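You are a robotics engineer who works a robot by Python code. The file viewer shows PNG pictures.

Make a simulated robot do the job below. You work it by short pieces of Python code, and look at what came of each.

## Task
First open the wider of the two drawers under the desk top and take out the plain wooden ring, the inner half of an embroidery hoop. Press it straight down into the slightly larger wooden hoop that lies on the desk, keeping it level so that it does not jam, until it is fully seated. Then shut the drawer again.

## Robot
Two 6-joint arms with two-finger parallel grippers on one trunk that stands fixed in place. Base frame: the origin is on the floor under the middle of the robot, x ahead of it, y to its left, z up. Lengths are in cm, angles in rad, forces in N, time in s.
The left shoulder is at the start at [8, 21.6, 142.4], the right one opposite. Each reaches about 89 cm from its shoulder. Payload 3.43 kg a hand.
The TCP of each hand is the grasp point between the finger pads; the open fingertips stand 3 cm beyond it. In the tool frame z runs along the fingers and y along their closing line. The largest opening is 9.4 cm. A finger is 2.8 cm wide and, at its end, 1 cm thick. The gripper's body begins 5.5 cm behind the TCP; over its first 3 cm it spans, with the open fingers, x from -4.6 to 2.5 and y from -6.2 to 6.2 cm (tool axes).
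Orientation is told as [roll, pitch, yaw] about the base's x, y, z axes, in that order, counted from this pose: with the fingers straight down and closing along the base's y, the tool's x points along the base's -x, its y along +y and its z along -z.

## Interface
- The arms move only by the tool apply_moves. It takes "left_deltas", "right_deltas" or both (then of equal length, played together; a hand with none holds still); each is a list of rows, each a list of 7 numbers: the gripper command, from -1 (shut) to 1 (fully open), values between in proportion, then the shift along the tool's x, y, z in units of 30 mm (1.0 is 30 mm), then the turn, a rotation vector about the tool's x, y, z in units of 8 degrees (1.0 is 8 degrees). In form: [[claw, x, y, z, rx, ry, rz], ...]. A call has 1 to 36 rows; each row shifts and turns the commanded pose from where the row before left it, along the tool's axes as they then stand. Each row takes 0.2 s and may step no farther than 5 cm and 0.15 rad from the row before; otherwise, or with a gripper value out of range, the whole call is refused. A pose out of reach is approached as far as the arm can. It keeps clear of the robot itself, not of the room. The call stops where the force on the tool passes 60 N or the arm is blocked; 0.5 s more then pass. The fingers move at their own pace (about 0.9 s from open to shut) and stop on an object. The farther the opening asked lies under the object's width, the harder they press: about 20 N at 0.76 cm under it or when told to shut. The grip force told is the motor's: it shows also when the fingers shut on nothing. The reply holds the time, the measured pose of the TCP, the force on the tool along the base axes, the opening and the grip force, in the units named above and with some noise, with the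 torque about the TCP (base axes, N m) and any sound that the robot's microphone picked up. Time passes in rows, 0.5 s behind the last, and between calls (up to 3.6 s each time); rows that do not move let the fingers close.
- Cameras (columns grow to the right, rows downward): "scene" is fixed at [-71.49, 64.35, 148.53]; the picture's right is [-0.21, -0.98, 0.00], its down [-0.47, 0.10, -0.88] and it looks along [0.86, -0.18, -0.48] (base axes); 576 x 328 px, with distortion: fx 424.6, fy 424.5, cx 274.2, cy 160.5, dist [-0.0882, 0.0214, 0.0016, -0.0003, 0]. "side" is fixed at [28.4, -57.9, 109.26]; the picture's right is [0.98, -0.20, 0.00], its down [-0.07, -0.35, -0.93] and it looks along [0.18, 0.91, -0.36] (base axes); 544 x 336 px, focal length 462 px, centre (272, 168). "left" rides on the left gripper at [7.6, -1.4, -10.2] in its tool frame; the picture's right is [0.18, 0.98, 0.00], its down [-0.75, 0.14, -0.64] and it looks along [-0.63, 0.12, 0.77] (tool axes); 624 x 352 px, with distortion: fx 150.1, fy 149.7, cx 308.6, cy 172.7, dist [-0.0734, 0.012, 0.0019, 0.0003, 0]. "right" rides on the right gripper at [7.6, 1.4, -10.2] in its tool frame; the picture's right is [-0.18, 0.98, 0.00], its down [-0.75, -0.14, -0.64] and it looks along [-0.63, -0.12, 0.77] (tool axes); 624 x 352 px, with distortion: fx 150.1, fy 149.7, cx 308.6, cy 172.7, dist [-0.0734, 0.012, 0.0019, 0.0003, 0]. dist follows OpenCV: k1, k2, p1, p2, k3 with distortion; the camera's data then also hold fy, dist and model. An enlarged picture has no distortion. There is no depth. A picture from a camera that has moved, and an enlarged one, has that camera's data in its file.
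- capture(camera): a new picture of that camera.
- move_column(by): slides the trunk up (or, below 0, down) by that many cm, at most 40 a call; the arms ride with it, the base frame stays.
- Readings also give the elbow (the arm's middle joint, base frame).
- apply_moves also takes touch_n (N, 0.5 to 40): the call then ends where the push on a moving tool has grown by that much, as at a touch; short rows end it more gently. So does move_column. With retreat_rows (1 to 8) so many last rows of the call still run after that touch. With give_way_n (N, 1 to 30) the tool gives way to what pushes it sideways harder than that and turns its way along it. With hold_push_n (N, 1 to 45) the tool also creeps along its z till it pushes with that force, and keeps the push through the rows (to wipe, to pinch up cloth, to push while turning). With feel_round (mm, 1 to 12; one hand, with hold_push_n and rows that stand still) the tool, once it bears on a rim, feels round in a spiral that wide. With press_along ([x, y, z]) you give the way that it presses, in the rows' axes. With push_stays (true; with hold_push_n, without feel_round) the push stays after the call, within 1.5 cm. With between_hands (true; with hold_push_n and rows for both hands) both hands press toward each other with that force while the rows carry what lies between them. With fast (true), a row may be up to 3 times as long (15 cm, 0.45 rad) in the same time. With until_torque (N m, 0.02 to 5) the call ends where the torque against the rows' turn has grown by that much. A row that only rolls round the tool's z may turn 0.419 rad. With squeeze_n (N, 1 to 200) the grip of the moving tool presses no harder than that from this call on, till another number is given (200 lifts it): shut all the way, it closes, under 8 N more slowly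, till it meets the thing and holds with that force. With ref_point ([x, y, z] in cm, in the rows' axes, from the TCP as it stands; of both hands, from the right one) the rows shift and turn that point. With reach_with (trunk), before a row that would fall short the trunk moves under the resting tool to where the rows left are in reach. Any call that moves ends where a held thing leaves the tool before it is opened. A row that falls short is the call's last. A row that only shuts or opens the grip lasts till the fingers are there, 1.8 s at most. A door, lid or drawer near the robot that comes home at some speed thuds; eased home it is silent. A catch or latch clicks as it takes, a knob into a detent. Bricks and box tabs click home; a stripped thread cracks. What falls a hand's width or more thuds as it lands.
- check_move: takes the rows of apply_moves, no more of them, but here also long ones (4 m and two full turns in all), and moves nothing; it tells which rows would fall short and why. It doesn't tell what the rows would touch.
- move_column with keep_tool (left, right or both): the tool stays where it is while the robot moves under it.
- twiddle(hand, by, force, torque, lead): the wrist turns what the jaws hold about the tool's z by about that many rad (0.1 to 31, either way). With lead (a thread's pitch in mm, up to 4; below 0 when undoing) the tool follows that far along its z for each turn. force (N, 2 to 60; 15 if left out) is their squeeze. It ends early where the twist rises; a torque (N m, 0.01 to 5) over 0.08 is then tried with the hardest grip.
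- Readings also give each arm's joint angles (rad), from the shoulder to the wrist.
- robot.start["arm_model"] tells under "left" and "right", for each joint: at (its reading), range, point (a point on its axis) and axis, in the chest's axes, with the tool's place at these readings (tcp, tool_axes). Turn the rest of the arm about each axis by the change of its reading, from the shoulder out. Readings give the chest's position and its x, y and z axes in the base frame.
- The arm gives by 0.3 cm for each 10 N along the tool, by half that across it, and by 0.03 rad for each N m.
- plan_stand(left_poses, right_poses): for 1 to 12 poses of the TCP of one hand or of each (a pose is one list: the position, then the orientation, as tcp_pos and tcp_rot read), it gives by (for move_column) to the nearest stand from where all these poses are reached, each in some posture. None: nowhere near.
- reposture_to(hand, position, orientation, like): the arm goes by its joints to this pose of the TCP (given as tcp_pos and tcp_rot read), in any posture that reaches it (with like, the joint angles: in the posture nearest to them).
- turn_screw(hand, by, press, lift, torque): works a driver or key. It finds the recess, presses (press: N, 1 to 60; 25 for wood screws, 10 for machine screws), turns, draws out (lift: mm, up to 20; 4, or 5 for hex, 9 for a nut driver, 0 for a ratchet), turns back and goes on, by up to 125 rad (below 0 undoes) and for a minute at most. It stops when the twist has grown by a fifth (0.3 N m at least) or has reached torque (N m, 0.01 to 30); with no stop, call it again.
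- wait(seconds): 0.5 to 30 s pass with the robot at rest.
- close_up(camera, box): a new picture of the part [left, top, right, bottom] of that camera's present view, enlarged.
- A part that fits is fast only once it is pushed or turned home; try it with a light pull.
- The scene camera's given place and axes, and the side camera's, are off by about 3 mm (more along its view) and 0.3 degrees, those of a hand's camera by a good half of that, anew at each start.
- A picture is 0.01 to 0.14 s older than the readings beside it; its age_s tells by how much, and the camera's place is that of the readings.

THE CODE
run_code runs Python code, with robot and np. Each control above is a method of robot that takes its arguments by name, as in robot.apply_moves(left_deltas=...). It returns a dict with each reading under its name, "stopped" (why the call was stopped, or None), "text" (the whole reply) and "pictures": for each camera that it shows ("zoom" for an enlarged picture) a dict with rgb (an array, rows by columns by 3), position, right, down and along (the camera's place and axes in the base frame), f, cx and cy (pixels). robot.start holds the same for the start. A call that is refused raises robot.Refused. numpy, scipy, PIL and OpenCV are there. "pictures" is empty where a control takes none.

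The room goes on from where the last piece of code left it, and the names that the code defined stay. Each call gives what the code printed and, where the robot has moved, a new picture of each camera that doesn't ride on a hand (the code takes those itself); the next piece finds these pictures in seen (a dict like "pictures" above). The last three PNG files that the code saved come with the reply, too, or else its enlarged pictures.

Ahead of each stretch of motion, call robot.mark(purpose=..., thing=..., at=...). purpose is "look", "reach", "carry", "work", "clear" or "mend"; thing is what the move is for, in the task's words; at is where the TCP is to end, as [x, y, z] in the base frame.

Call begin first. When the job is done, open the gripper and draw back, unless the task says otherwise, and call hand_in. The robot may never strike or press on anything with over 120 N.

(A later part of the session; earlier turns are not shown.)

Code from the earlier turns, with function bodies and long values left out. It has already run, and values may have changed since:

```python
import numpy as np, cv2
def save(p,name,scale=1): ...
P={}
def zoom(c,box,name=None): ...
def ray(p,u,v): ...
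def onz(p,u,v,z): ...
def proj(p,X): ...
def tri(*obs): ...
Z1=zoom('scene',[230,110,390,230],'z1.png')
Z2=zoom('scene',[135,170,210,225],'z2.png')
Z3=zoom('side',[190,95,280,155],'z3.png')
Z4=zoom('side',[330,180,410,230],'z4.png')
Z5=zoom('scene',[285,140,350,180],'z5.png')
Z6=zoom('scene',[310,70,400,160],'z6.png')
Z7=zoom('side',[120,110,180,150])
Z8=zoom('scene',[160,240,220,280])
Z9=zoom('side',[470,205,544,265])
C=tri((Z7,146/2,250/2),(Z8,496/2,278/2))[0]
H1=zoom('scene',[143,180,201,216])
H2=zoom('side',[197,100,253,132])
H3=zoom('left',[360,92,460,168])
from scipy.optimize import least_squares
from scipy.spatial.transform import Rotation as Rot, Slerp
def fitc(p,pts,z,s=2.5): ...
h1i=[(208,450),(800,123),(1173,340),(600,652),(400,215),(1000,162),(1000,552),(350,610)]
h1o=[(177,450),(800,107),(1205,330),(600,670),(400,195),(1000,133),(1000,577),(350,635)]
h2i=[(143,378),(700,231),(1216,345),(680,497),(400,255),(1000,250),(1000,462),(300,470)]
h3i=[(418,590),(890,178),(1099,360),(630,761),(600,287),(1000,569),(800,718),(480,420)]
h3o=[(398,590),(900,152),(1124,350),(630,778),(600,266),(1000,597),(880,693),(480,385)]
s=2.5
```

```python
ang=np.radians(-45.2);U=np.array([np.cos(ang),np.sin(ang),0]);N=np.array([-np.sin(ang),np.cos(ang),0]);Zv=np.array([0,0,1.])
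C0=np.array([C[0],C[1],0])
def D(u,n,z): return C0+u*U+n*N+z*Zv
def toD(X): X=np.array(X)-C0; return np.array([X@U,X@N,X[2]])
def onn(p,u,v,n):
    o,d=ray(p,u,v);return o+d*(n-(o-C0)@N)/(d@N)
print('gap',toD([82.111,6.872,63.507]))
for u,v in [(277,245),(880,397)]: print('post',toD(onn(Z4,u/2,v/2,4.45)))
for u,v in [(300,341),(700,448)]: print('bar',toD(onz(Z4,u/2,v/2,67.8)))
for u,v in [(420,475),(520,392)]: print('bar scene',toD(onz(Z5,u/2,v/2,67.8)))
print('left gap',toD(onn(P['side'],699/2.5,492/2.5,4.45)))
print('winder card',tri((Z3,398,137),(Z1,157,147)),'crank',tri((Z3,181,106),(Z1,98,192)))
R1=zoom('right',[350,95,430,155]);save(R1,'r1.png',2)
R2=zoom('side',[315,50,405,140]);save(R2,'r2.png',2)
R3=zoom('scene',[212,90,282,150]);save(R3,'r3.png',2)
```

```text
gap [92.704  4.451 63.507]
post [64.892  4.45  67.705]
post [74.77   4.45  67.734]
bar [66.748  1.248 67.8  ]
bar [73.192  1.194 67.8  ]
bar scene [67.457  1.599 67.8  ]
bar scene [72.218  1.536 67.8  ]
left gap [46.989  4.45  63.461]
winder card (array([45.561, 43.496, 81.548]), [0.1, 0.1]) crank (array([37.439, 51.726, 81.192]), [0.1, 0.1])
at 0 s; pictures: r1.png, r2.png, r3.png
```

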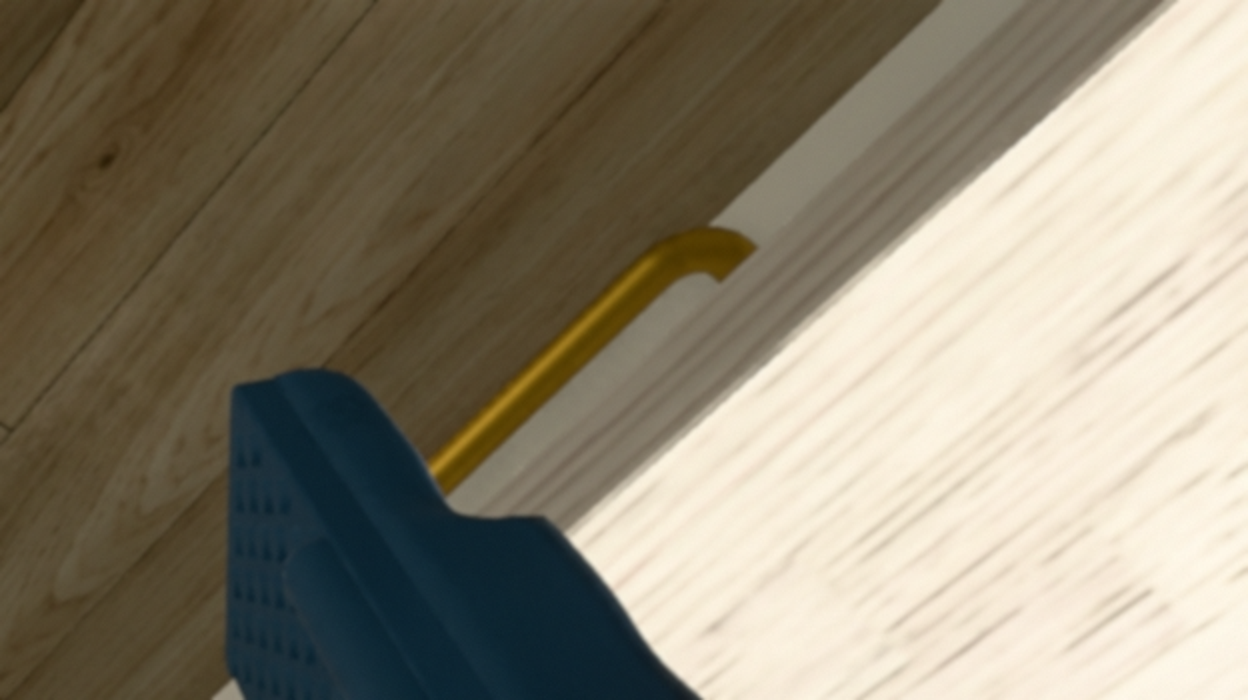

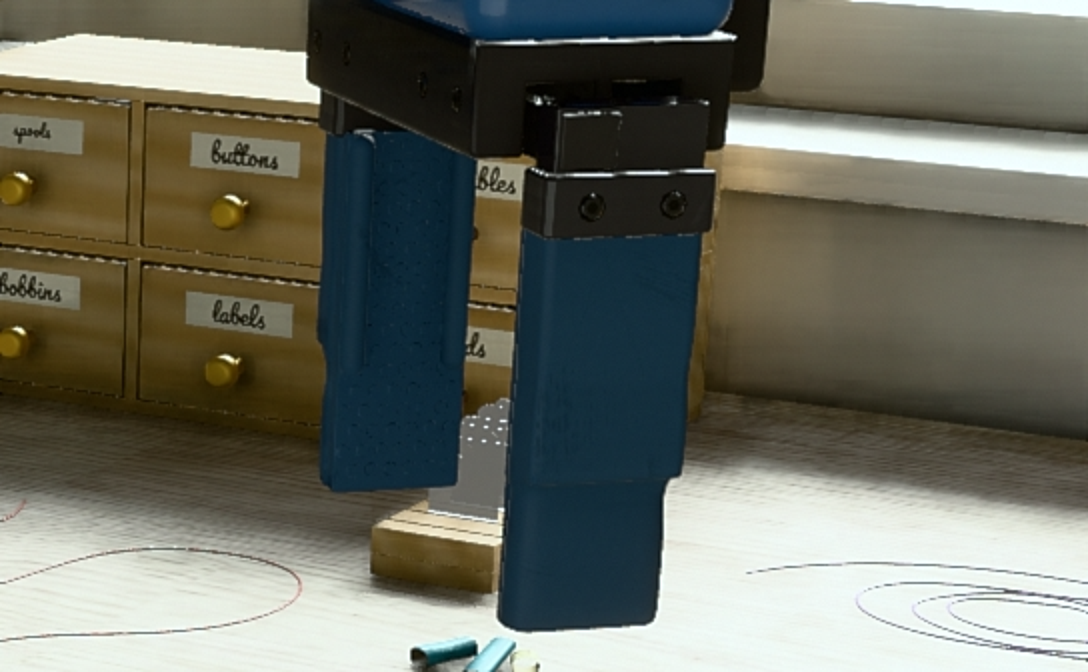

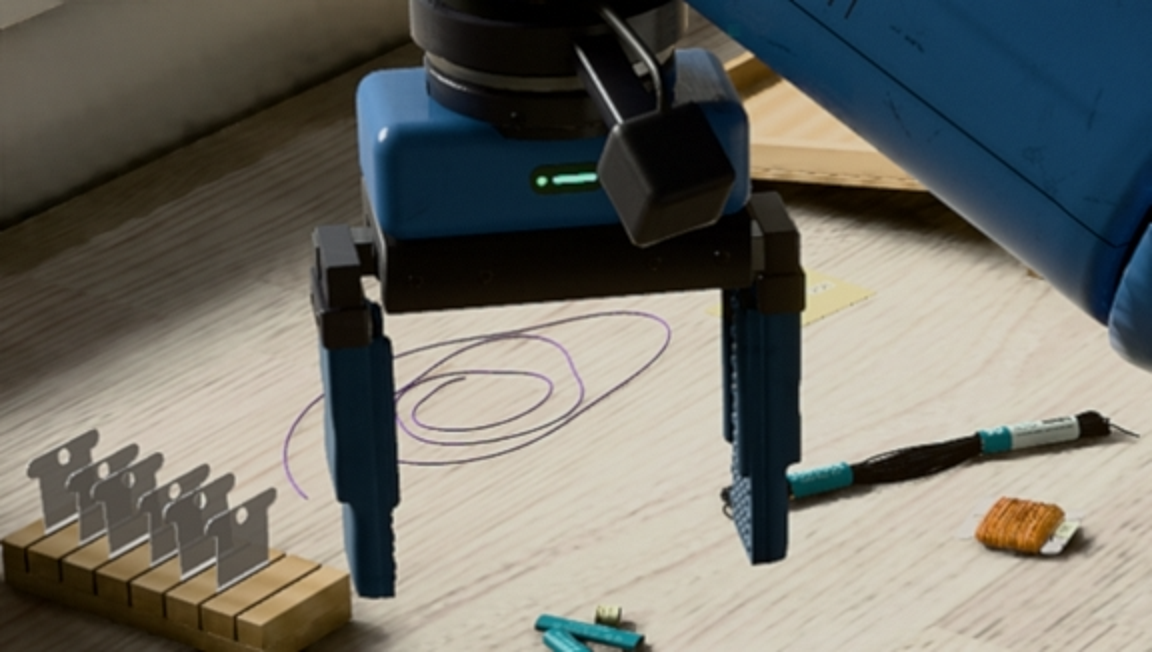

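```python
for u,v in [(450,470),(640,288)]: print('bar R',toD(onz(R1,u/2,v/2,67.75)))
for u,v in [(570,528),(1175,0)]: print('edge R',toD(onz(R1,u/2,v/2,74.9)))
R0=np.diag([-1.,1,-1])
def RM(rpy): return Rot.from_euler('xyz',rpy).as_matrix()@R0
def RPY(R): return Rot.from_matrix(R@R0.T).as_euler('xyz')
AM=robot.start['arm_model']
def fk(h,q,cz=142.37):
    m=AM[h];R=np.eye(3);t=np.zeros(3);pts=[]
    for i in range(7):
        a=np.array(m['axis'][i]);p=np.array(m['point'][i]);pts.append(R@p+t+[0,0,cz])
        if np.linalg.norm(a)<.5: continue
        Ri=Rot.from_rotvec(a/np.linalg.norm(a)*(q[i]-m['at'][i])).as_matrix()
        t=t+R@(p-Ri@p);R=R@Ri
    return R@np.array(m['tcp'])+t+[0,0,cz],R@np.array(m['tool_axes']).T,pts
idx=[0,1,3,4,5,6]
def ik(h,p,R,q0,cz):
    rg=np.array(AM[h]['range'])[idx]
    def f(x):
        q=np.zeros(7);q[idx]=x;pp,RR,_=fk(h,q,cz)
        return np.r_[pp-p,20*Rot.from_matrix(RR@R.T).as_rotvec()]
    r=least_squares(f,np.clip(np.array(q0)[idx],rg[:,0]+1e-4,rg[:,1]-1e-4),bounds=(rg[:,0],rg[:,1]))
    q=np.zeros(7);q[idx]=r.x
    return q,np.linalg.norm(r.fun)
def Rh(th,side):
    z=N*np.cos(th)-Zv*np.sin(th);x=U*side;return np.stack([x,np.cross(z,x),z],1)
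S=robot.start
for side in (1,-1):
  for cz in (114,117):
    for th in (0.17,0.26):
        q=[-0.6,0.6,0,0.5,0.3,0.5,1.5*side]
        for n in (-8,0,-15,-30):
            q,e=ik('right',D(69.85,n,68),Rh(th,side),q,cz)
            print(side,cz,th,n,q,round(e,2),fk('right',q,cz)[2][3])
```

```text
bar R [71.235  2.454 67.75 ]
bar R [65.888  2.411 67.75 ]
edge R [69.911  0.646 74.9  ]
edge R [58.324  0.712 74.9  ]
1 114 0.17 -8 [-0.557  0.183  0.     1.229  1.673 -0.221  3.002] 0.83 [ 16.66  -16.165  79.057]
1 114 0.17 0 [-0.593  0.448  0.     0.871  1.966 -0.202  2.707] 0.0 [ 23.766 -10.946  82.961]
1 114 0.17 -15 [-0.514 -0.015  0.     1.449  1.668 -0.261  3.002] 1.36 [ 10.712 -20.031  77.724]
1 114 0.17 -30 [-0.315 -0.402  0.     1.804  1.628 -0.457  3.002] 0.99 [ -2.265 -24.906  79.214]
1 114 0.26 -8 [-0.561  0.192  0.     1.207  1.661 -0.21   3.002] 2.46 [ 16.92  -15.954  79.156]
1 114 0.26 0 [-0.594  0.458  0.     0.874  1.664 -0.182  3.002] 0.97 [ 23.998 -10.748  83.148]
1 114 0.26 -15 [-0.519 -0.012  0.     1.435  1.654 -0.248  3.002] 3.0 [ 10.822 -19.948  77.737]
1 114 0.26 -30 [-0.326 -0.406  0.     1.801  1.604 -0.433  3.002] 2.58 [ -2.374 -25.074  79.263]
1 117 0.17 -8 [-0.556  0.204  0.     1.138  1.807 -0.229  2.861] 0.0 [ 17.278 -15.798  82.275]
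1 117 0.17 0 [-0.593  0.516  0.     0.651  2.451 -0.296  2.207] 0.0 [25.49  -9.784 87.335]
1 117 0.17 -15 [-0.51   0.001  0.     1.38   1.661 -0.268  3.002] 0.24 [ 11.232 -19.751  80.781]
1 117 0.17 -30 [-0.309 -0.379  0.     1.731  1.628 -0.466  2.992] 0.0 [ -1.535 -24.611  81.981]
1 117 0.26 -8 [-0.559  0.21   0.     1.134  1.656 -0.215  3.002] 1.27 [ 17.462 -15.639  82.352]
1 117 0.26 0 [-0.594  0.488  0.     0.763  1.861 -0.19   2.797] 0.0 [ 24.769 -10.234  86.749]
1 117 0.26 -15 [-0.516  0.006  0.     1.364  1.647 -0.254  3.002] 1.88 [ 11.383 -19.642  80.8  ]
1 117 0.26 -30 [-0.321 -0.383  0.     1.73   1.595 -0.442  3.002] 1.54 [ -1.619 -24.764  82.017]
-1 114 0.17 -8 [-0.556  0.175  0.     1.274  1.34  -0.229  0.198] 0.0 [ 16.44  -16.32   78.979]
-1 114 0.17 0 [-0.592  0.448  0.     0.871  1.966 -0.203 -0.435] 0.0 [ 23.768 -10.947  82.961]
-1 114 0.17 -15 [-0.51  -0.022  0.     1.513  1.235 -0.284  0.302] 0.0 [ 10.504 -20.161  77.704]
-1 114 0.17 -30 [-0.309 -0.403  0.     1.845  1.449 -0.469  0.05 ] 0.0 [ -2.318 -24.858  79.225]
-1 114 0.26 -8 [-0.558  0.175  0.     1.332  0.829 -0.296  0.706] 0.0 [ 16.431 -16.3    78.98 ]
-1 114 0.26 0 [-0.594  0.438  0.     0.947  1.167 -0.198  0.362] 0.0 [ 23.499 -11.094  82.776]
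-1 114 0.26 -15 [-0.513 -0.02   0.     1.568  0.829 -0.356  0.703] 0.0 [ 10.565 -20.117  77.71 ]
-1 114 0.26 -30 [-0.318 -0.404  0.     1.903  1.148 -0.494  0.344] 0.0 [ -2.329 -24.961  79.238]
-1 117 0.17 -8 [-0.556  0.204  0.     1.138  1.807 -0.229 -0.281] 0.0 [ 17.279 -15.799  82.275]
-1 117 0.17 0 [-0.592  0.516  0.     0.651  2.451 -0.296 -0.934] 0.0 [25.492 -9.785 87.336]
-1 117 0.17 -15 [-0.51  -0.001  0.     1.392  1.582 -0.268 -0.059] 0.0 [ 11.177 -19.785  80.774]
-1 117 0.17 -30 [-0.309 -0.379  0.     1.731  1.628 -0.467 -0.15 ] 0.0 [ -1.534 -24.608  81.98 ]
-1 117 0.26 -8 [-0.558  0.197  0.     1.206  1.148 -0.238  0.375] 0.0 [ 17.076 -15.898  82.205]
-1 117 0.26 0 [-0.594  0.488  0.     0.763  1.861 -0.19  -0.344] 0.0 [ 24.771 -10.235  86.75 ]
-1 117 0.26 -15 [-0.513 -0.004  0.     1.454  1.062 -0.299  0.457] 0.0 [ 11.071 -19.832  80.762]
-1 117 0.26 -30 [-0.318 -0.385  0.     1.794  1.312 -0.464  0.16 ] 0.0 [ -1.698 -24.754  82.038]
at 0 s; pictures: none, as the robot has not moved
```

```python
ST={'r':robot.start}
def pose(h,r=None):
    r=r or ST['r'];return np.array(r[h+'_tcp_pos'],float),RM(r[h+'_tcp_rot'])
def g_of(w): return float(np.clip(2*w/9.4-1,-1,1))
def rows_from(p,R,poses,gs):
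    rows=[]
    for (p1,R1),g in zip(poses,gs):
        d=R.T@(p1-p)/3.0;w=Rot.from_matrix(R.T@R1).as_rotvec()/np.radians(8)
        rows.append([float(g),*map(float,d),*map(float,w)]);p,R=p1,R1
    return rows
def ease(n):
    t=np.arange(1,n+1)/n;return 0.35*t+0.65*(3*t*t-2*t**3)
def bez(ctrl,t):
    c=[np.array(x,float) for x in ctrl]
    while len(c)>1: c=[a*(1-t)+b*t for a,b in zip(c[:-1],c[1:])]
    return c[0]
def curve(ctrl,Ra,Rb,n,rot_end=1.0):
    sl=Slerp([0,1],Rot.from_matrix([Ra,Rb]))
    return [(bez(ctrl,t),sl(min(1,t/rot_end)).as_matrix()) for t in ease(n)]
def Rdown(yaw,tilt=0,tdir=None):
    R=RM([0,0,yaw])
    if tilt:
        a=yaw if tdir is None else tdir
        R=Rot.from_rotvec(tilt*np.array([np.sin(a),-np.cos(a),0])).as_matrix()@R
    return R
def show(r,hs=('left','right')):
    ST['r']=r
    print('stopped:',r['stopped'],'t',r['time_s'],'chest',r['chest position'])
    for h in hs:
        print(h,r[h+'_tcp_pos'],'D',toD(r[h+'_tcp_pos']),r[h+'_tcp_rot'],'F',r[h+'_ft_force'],'T',r[h+'_ft_torque'],'open',r[h+'_opening'],r[h+'_gripper_force'],r[h+'_joint angles'])
def sim(h,poses,cz,q=None,every=1):
    q=q if q is not None else ST['r'][h+'_joint angles']
    for i,(p,R) in enumerate(poses):
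        q,e=ik(h,p,R,q,cz)
        if i%every==0 or i==len(poses)-1 or e>0.05:
            pts=fk(h,q,cz)[2];print(i,toD(p),q,round(e,2),'elb',toD(pts[3]),'wr',toD(pts[5]))
    return q
pl,Rl=pose('left');pr,Rr=pose('right')
TH=0.2;RH=Rh(TH,-1);BAR=D(69.85,1.7,67.85);DROP=25.4
pre=BAR-RH[:,2]*8.5
Rp=curve([pr,pre+[0,0,DROP]],Rr,RH,16)
hl=D(50,3,88.5);az=np.arctan2(hl[1]-21.6,hl[0]-8);print(hl,az)
RL=Rdown(az,0.66)
Lp=curve([pl,hl],Rl,RL,16)
qr=sim('right',Rp,142.37,every=3);ql=sim('left',Lp,142.37,every=5)
sim('left',Lp[-1:],117,ql)
rr=rows_from(pr,Rr,Rp,np.linspace(1,g_of(3.8),16));lr=rows_from(pl,Rl,Lp,[1]*16)
print(np.abs(np.linalg.norm(np.array(rr)[:,4:],axis=1)).max()*np.radians(8))
print(robot.check_move(left_deltas=lr,right_deltas=rr)['text'])
```

```text
[50.991 36.151 88.5  ] 0.326368945250691
0 [ 73.688 -17.425  94.027] [-0.521  0.476  0.     1.294  0.025 -1.737  0.545] 0.0 elb [ 65.784 -48.982 111.871] wr [ 74.006 -18.199 114.51 ]
3 [ 73.056 -15.647  94.177] [-0.492  0.407  0.     1.386  0.153 -1.576  0.635] 0.0 elb [ 65.724 -51.185 110.58 ] wr [ 74.807 -20.719 113.963]
6 [ 72.153 -13.107  94.392] [-0.468  0.309  0.     1.456  0.315 -1.272  0.734] 0.0 elb [ 65.143 -54.356 108.994] wr [ 74.981 -24.04  111.501]
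9 [ 71.182 -10.377  94.622] [-0.477  0.227  0.     1.432  0.492 -0.855  0.78 ] 0.0 elb [ 64.18  -56.984 107.909] wr [ 73.77  -26.499 107.017]
12 [70.347 -8.027 94.821] [-0.521  0.205  0.     1.308  0.775 -0.441  0.662] 0.0 elb [ 63.485 -57.566 107.662] wr [ 71.592 -27.138 102.133]
15 [69.85  -6.631 94.939] [-0.563  0.228  0.     1.177  1.396 -0.217  0.135] 0.0 elb [ 63.204 -56.698 107.918] wr [ 69.854 -26.722  99.011]
0 [32.128  3.987 96.325] [ 0.738  0.202  0.     1.776  0.012 -1.963 -0.725] 0.0 elb [ 30.529 -26.911 107.64 ] wr [ 31.885   3.68  116.821]
5 [37.793  3.674 93.844] [ 0.642  0.089  0.     1.826  0.093 -1.711 -0.514] 0.0 elb [ 31.007 -30.984 106.625] wr [ 35.35   -0.145 113.837]
10 [45.211  3.264 90.597] [ 0.47  -0.035  0.     1.805  0.092 -1.289 -0.236] 0.0 elb [ 30.792 -35.5   106.048] wr [ 40.586  -5.185 108.693]
15 [50.   3.  88.5] [ 0.328 -0.077  0.     1.723  0.001 -0.987 -0.001] 0.0 elb [ 30.448 -36.984 105.978] wr [ 44.47   -8.285 104.696]
0 [50.   3.  88.5] [ 0.328  0.184  0.     2.289  0.001 -1.813 -0.001] 0.0 elb [ 34.553 -28.58   82.076] wr [ 44.47   -8.285 104.696]
0.1277971674250041
every row is in reach
at 0 s; pictures: scene, side
```

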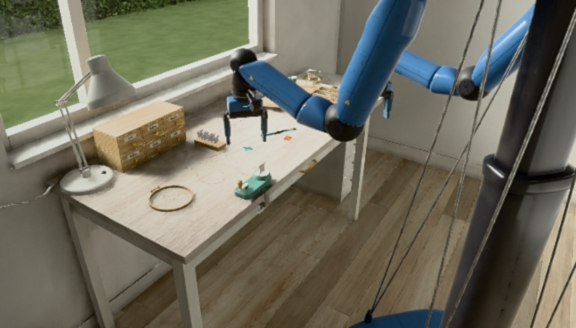

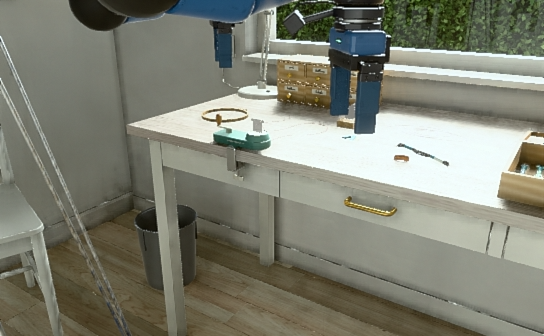

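```python
RL=Rdown(az,0.6);Lp=curve([pl,hl],Rl,RL,16);lr=rows_from(pl,Rl,Lp,np.linspace(1,g_of(6),16))
robot.mark(purpose='reach',thing='handle of the wider drawer',at=[float(x) for x in BAR-RH[:,2]*1.0])
r=robot.apply_moves(left_deltas=lr,right_deltas=rr);show(r)
if r['stopped'] is None:
    r=robot.move_column(by=float(pre[2]-r['right_tcp_pos'][2]),keep_tool='left');show(r);print(r['text'])
PR=robot.capture(camera='right')['pictures']['right'];save(PR,'right.png',2)
Za=zoom('side',[290,150,420,250]);save(Za,'za.png',2)
```

```text
stopped: None t 4.1 chest [0.0, 0.01, 142.37]
left [50.84, 36.28, 88.41] D [49.802  2.984 88.41 ] [0.0, -0.597, 0.328] F [0.1, -0.9, 0.0] T [0.01, 0.0, 0.0] open 5.9 0.1 [0.33, -0.051, 0.0, 1.716, 0.0, -1.066, 0.0]
right [57.96, 15.25, 95.02] D [69.742 -6.782 95.02 ] [1.371, -0.004, -0.786] F [0.4, 0.1, 1.0] T [0.02, 0.01, 0.0] open 3.8 0.1 [-0.562, 0.222, 0.0, 1.185, 1.393, -0.222, 0.133]
stopped: None t 8.5 chest [-0.04, -0.0, 116.97]
left [50.87, 36.29, 88.46] D [49.816  3.012 88.46 ] [0.0, -0.599, 0.328] F [0.2, -0.3, -0.4] T [-0.01, -0.04, 0.0] open 5.9 0.0 [0.33, 0.222, 0.0, 2.267, 0.0, -1.89, -0.002]
right [58.01, 15.21, 69.56] D [69.805 -6.775 69.56 ] [1.373, -0.001, -0.783] F [-0.1, -0.4, -0.2] T [-0.01, -0.01, 0.02] open 3.8 0.1 [-0.562, 0.222, 0.0, 1.189, 1.386, -0.223, 0.141]
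time_s: 8.5
left_tcp_pos: [50.87, 36.29, 88.46]
left_tcp_rot: [0.0, -0.599, 0.328]
left_ft_force: [0.2, -0.3, -0.4]
left_ft_torque: [-0.01, -0.04, 0.0]
left_opening: 5.9
left_gripper_force: 0.0
left_joint angles: [0.33, 0.222, 0.0, 2.267, 0.0, -1.89, -0.002]
left_elbow: [18.9, 25.28, 82.42]
right_tcp_pos: [58.01, 15.21, 69.56]
right_tcp_rot: [1.373, -0.001, -0.783]
right_ft_force: [-0.1, -0.4, -0.2]
right_ft_torque: [-0.01, -0.01, 0.02]
right_opening: 3.8
right_gripper_force: 0.1
right_joint angles: [-0.562, 0.222, 0.0, 1.189, 1.386, -0.223, 0.141]
right_elbow: [17.79, -15.53, 82.15]
trunk travel left (down, up): [-50.1, 33.9]
chest position: [-0.04, -0.0, 116.97]
chest axes: [[1.0, 0.0, -0.0001], [0.0, 1.0, -0.0001], [0.0001, 0.0001, 1.0]]
at 8 s; pictures: scene, side, right.png, za.png
```

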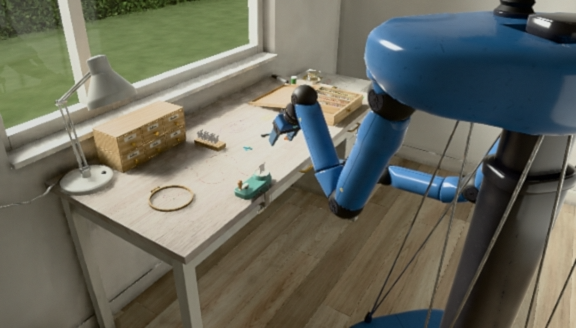

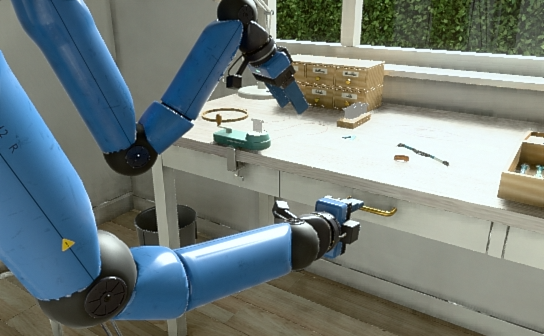

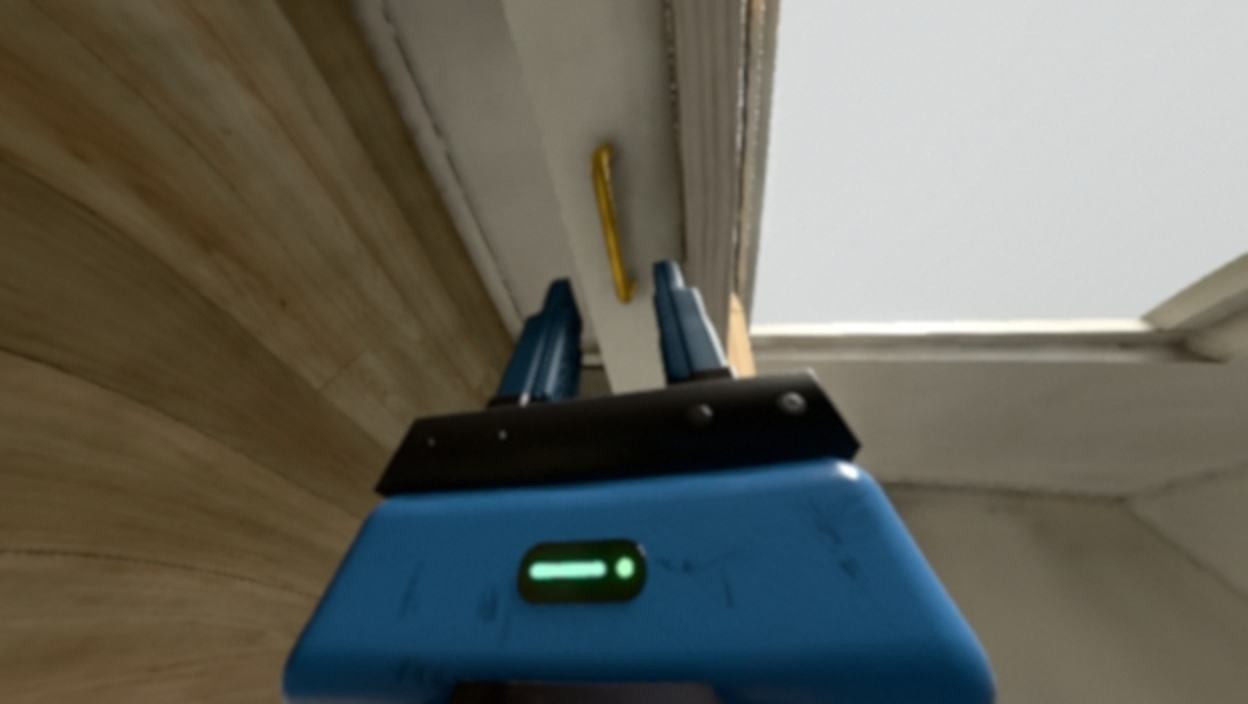

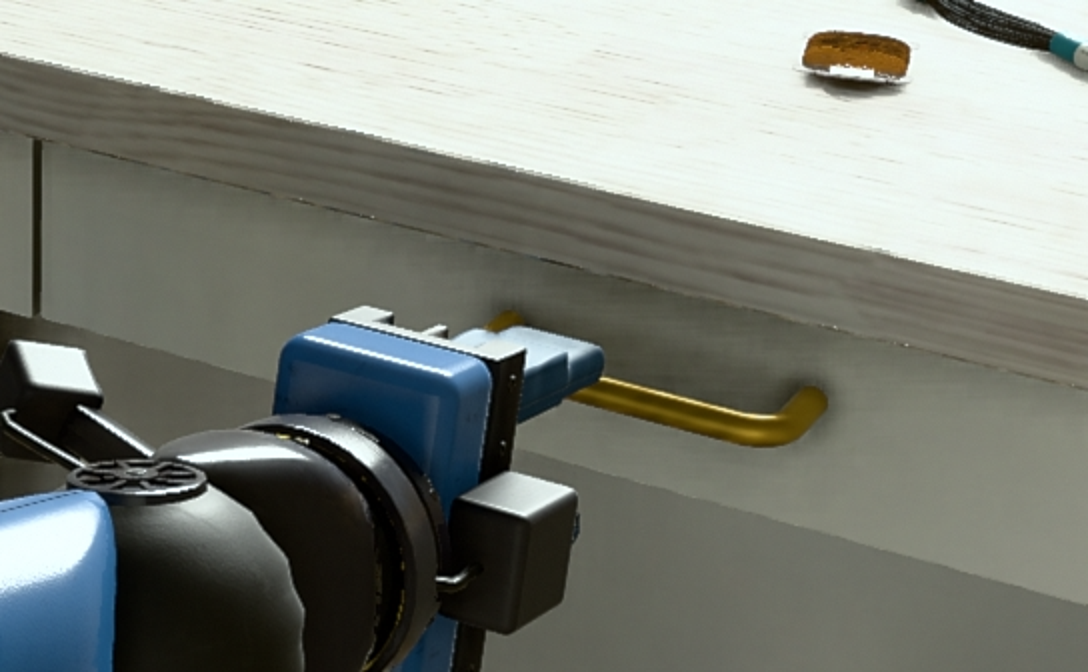

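```python
Rz=zoom('right',[260,60,390,160]);save(Rz,'r1.png',2)
Zb=zoom('scene',[320,95,380,150]);save(Zb,'zb.png',2)
```

```text
at 8 s; pictures: r1.png, zb.png
```

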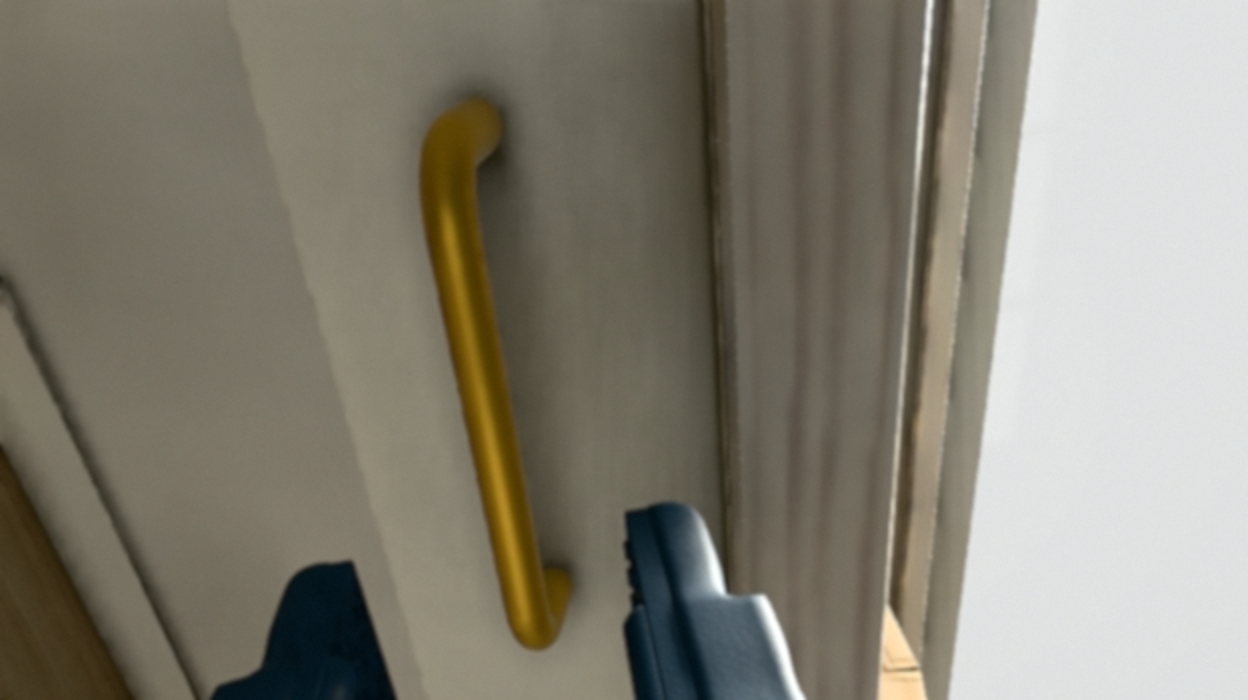

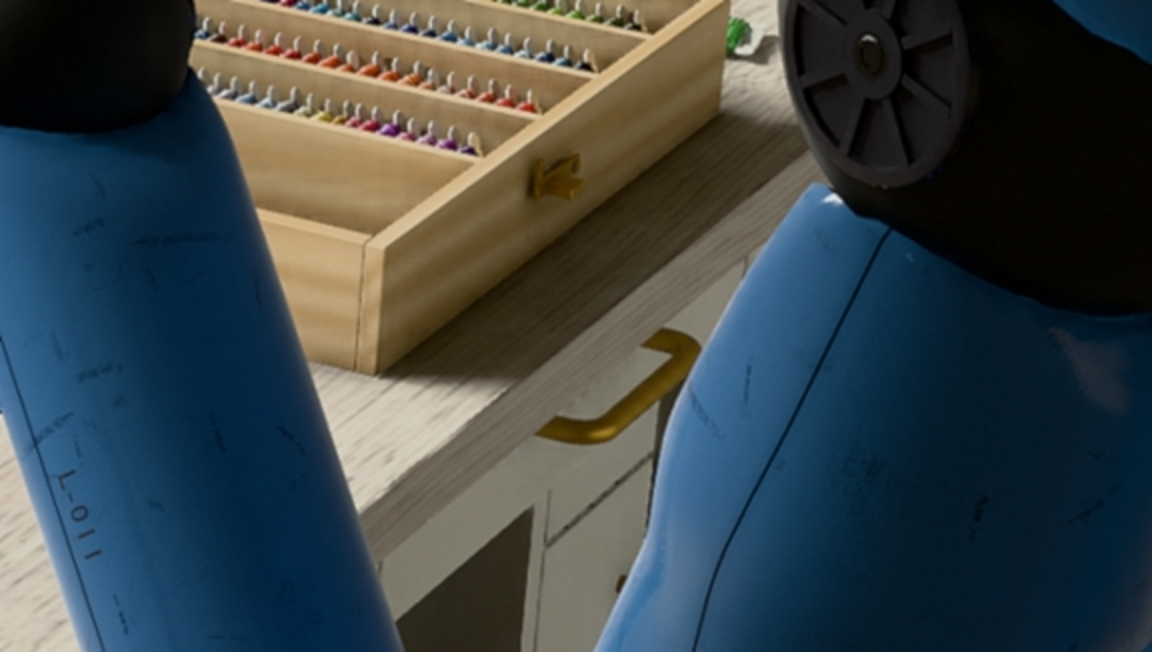

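```python
print('2nd handle',toD(onz(Zb,600/2,430/2,67.8)),toD(onz(Zb,688/2,352/2,67.8)),'2nd right gap',toD(onn(Zb,746/2,262/2,4.45)))
for a in [tri((Rz,478/2,124/2),(Z4,277/2,245/2)),tri((Rz,555/2,582/2),(Z4,880/2,397/2))]: print(toD(a[0]),a[1])
def line2(a,b):
    # intersection in (n,z) of two rays onto a line along U
    (o1,d1),(o2,d2)=ray(*a),ray(*b)
    A=np.array([[d1@N,-d2@N],[d1[2],-d2[2]]]);t=np.linalg.solve(A,[(o2-o1)@N,o2[2]-o1[2]]);return toD(o1+t[0]*d1)
print('bar',line2((Rz,487/2,410/2),(R1,450/2,470/2)),line2((Rz,487/2,410/2),(Z4,500/2,395/2)),line2((Rz,487/2,410/2),(Z5,420/2,475/2)))
print('edge',line2((Rz,900/2,380/2),(R1,570/2,528/2)),line2((Rz,900/2,380/2),(Z4,560/2,0)))
```

```text
2nd handle [108.424   1.631  67.8  ] [117.107   1.732  67.8  ] 2nd right gap [129.859   4.45   66.494]
[64.246  5.799 67.253] [0.22, 0.22]
[74.345  5.729 67.296] [0.18, 0.18]
bar [68.614  2.67  67.429] [68.038  0.981 67.915] [68.271  1.665 67.718]
edge [68.18   0.574 74.993] [67.93  -0.124 74.91 ]
at 8 s; pictures: none, as the robot has not moved
```

```python
pr,Rr=pose('right');tg=D(69.85,0.7,67.9)
rows=rows_from(pr,Rr,curve([pr,tg],Rr,RH,6),[g_of(3.8)]*6)
robot.mark(purpose='reach',thing='handle of the wider drawer',at=[float(x) for x in tg])
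r=robot.apply_moves(right_deltas=rows,touch_n=6);show(r,['right'])
if r['stopped'] is None:
    r=robot.apply_moves(right_deltas=[[-1,0,0,0,0,0,0]]);show(r,['right'])
Rz=zoom('right',[240,140,400,240]);save(Rz,'r1.png',2)
Za=zoom('side',[330,170,430,240]);save(Za,'za.png',2)
```

```text
stopped: None t 12.0 chest [-0.02, 0.02, 116.96]
right [63.42, 20.26, 67.83] D [70.034  0.622 67.83 ] [1.372, 0.001, -0.791] F [0.1, 0.1, 0.0] T [-0.02, -0.01, 0.02] open 3.8 0.1 [-0.593, 0.545, 0.0, 0.623, 2.388, -0.271, -0.873]
stopped: None t 13.2 chest [-0.04, -0.0, 116.97]
right [63.44, 20.28, 67.83] D [70.034  0.65  67.83 ] [1.372, -0.001, -0.789] F [-0.5, -0.5, 0.2] T [-0.03, -0.02, -0.01] open 0.98 20.6 [-0.593, 0.548, 0.0, 0.618, 2.395, -0.272, -0.881]
at 13 s; pictures: scene, side, r1.png, za.png
```

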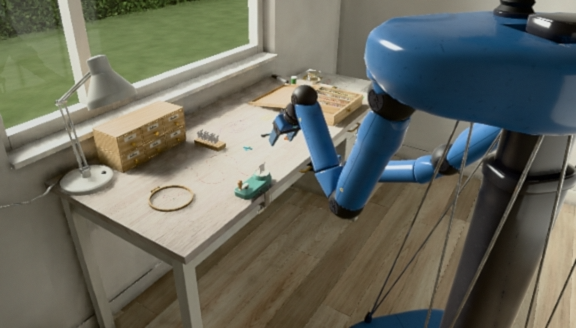

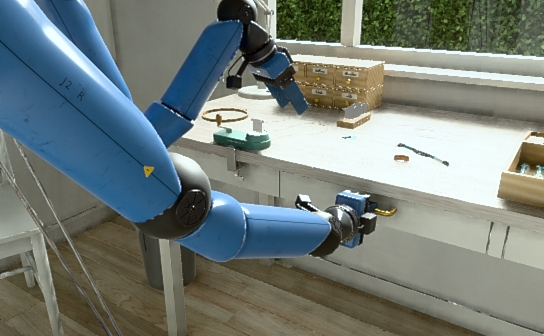

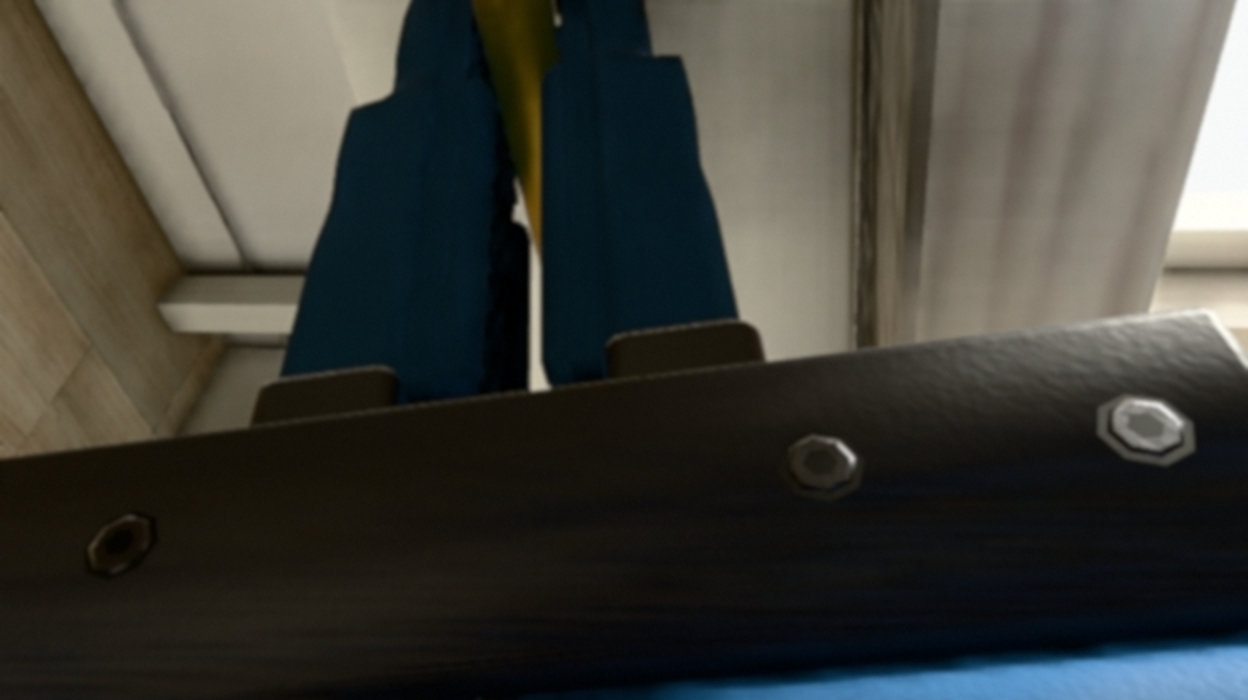

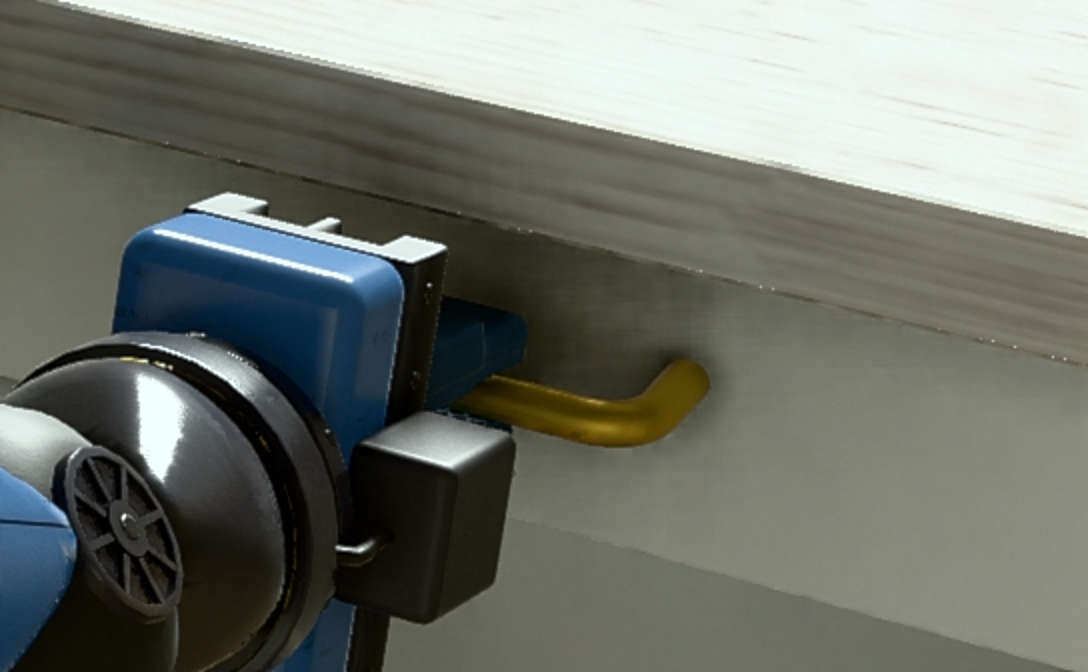

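```python
pr,Rr=pose('right');HOME=pr.copy();tg=pr-N*25
rows=rows_from(pr,Rr,curve([pr,tg],Rr,Rr,20),[-1]*20)
robot.mark(purpose='work',thing='the wider drawer',at=[float(x) for x in tg])
r=robot.apply_moves(right_deltas=rows,give_way_n=6);show(r);print(r['text'][-300:])
PL=robot.capture(camera='left')['pictures']['left'];save(PL,'left.png',2)
Za=zoom('side',[170,150,500,320]);save(Za,'za.png',2.5)
```

```text
stopped: None t 17.5 chest [0.04, -0.06, 116.87]
left [51.0, 36.26, 88.31] D [49.929  3.083 88.31 ] [0.0, -0.597, 0.328] F [-0.3, 0.6, -0.3] T [-0.04, -0.01, 0.02] open 5.9 0.1 [0.33, 0.222, 0.0, 2.265, 0.0, -1.89, -0.002]
right [45.75, 2.7, 67.76] D [ 70.043 -24.289  67.76 ] [1.369, -0.004, -0.792] F [6.4, -1.8, -0.3] T [-0.16, -0.04, -0.03] open 0.99 19.5 [-0.408, -0.244, 0.0, 1.651, 1.431, -0.365, 0.066]
0.244, 0.0, 1.651, 1.431, -0.365, 0.066]
right_elbow: [3.24, -23.83, 80.91]
right joints allow a turn about the tool's z of: [2.967, -2.967]
trunk travel left (down, up): [-50.1, 33.9]
chest position: [0.04, -0.06, 116.87]
chest axes: [[1.0, 0.0, -0.0009], [0.0, 1.0, 0.0002], [0.0009, -0.0002, 1.0]]
at 18 s; pictures: scene, side, left.png, za.png
```

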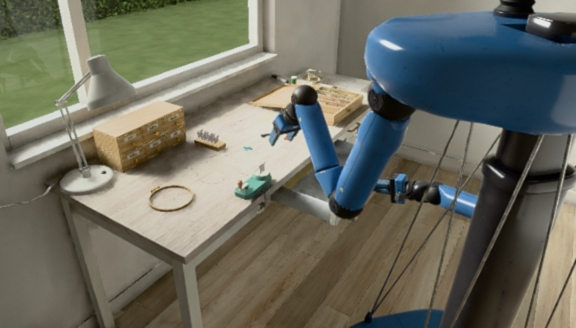

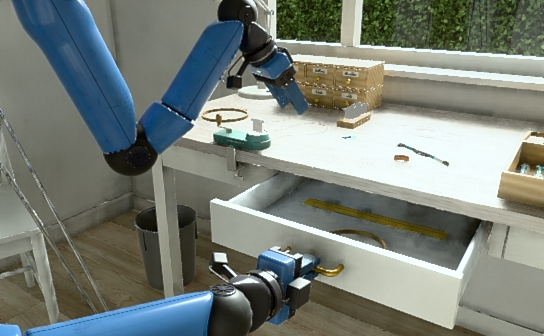

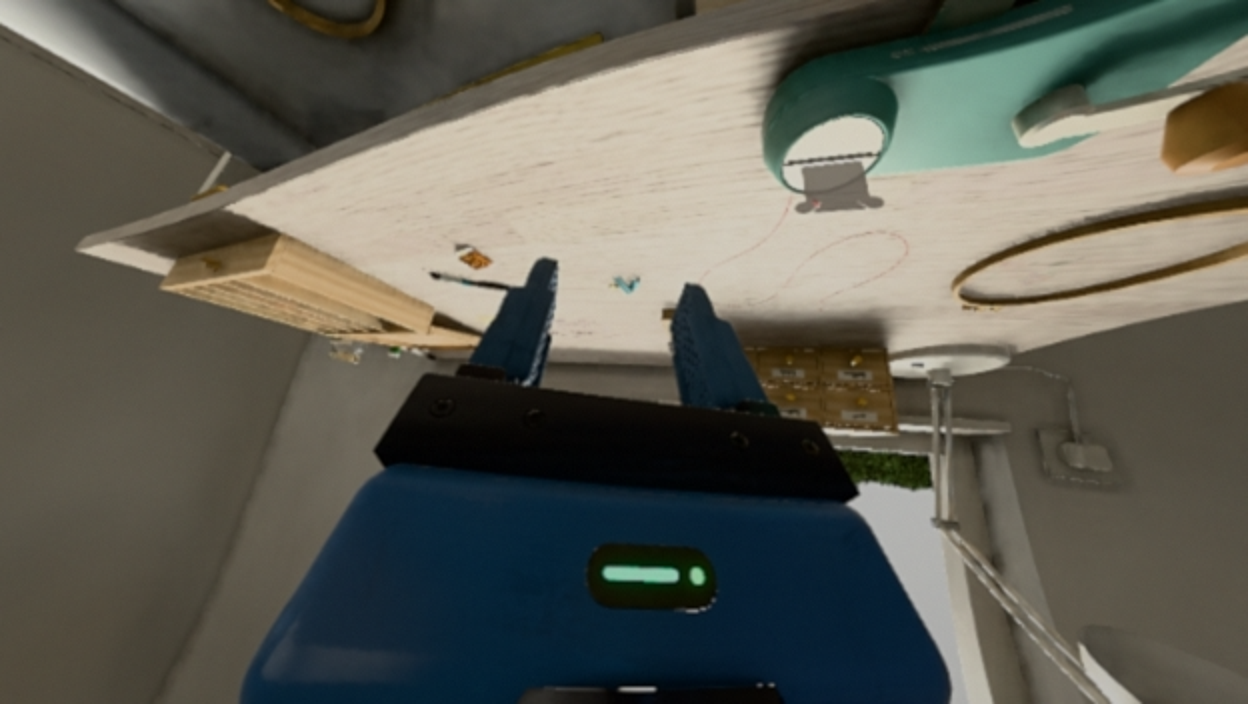

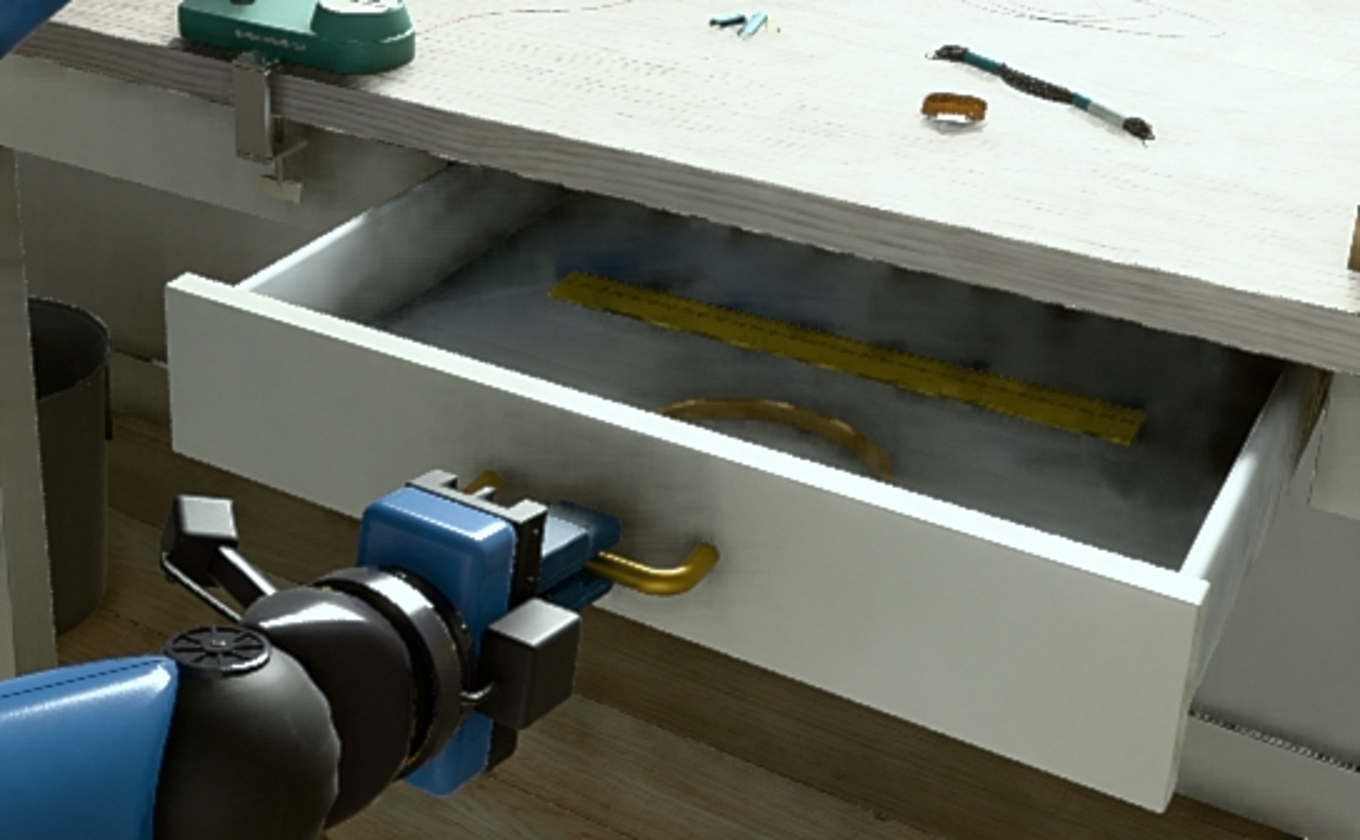

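```python
def saveg(p,name,scale=2,g=0.6):
    im=(255*(p['rgb']/255.)**g).astype(np.uint8);save({'rgb':im},name,scale)
K1=zoom('side',[322,215,398,260]);saveg(K1,'k1.png',2.5)
K2=zoom('left',[120,0,210,40]);saveg(K2,'k2.png',2.5)
K3=zoom('scene',[270,135,400,230]);saveg(K3,'k3.png',2.5)
```

```text
at 18 s; pictures: k1.png, k2.png, k3.png
```

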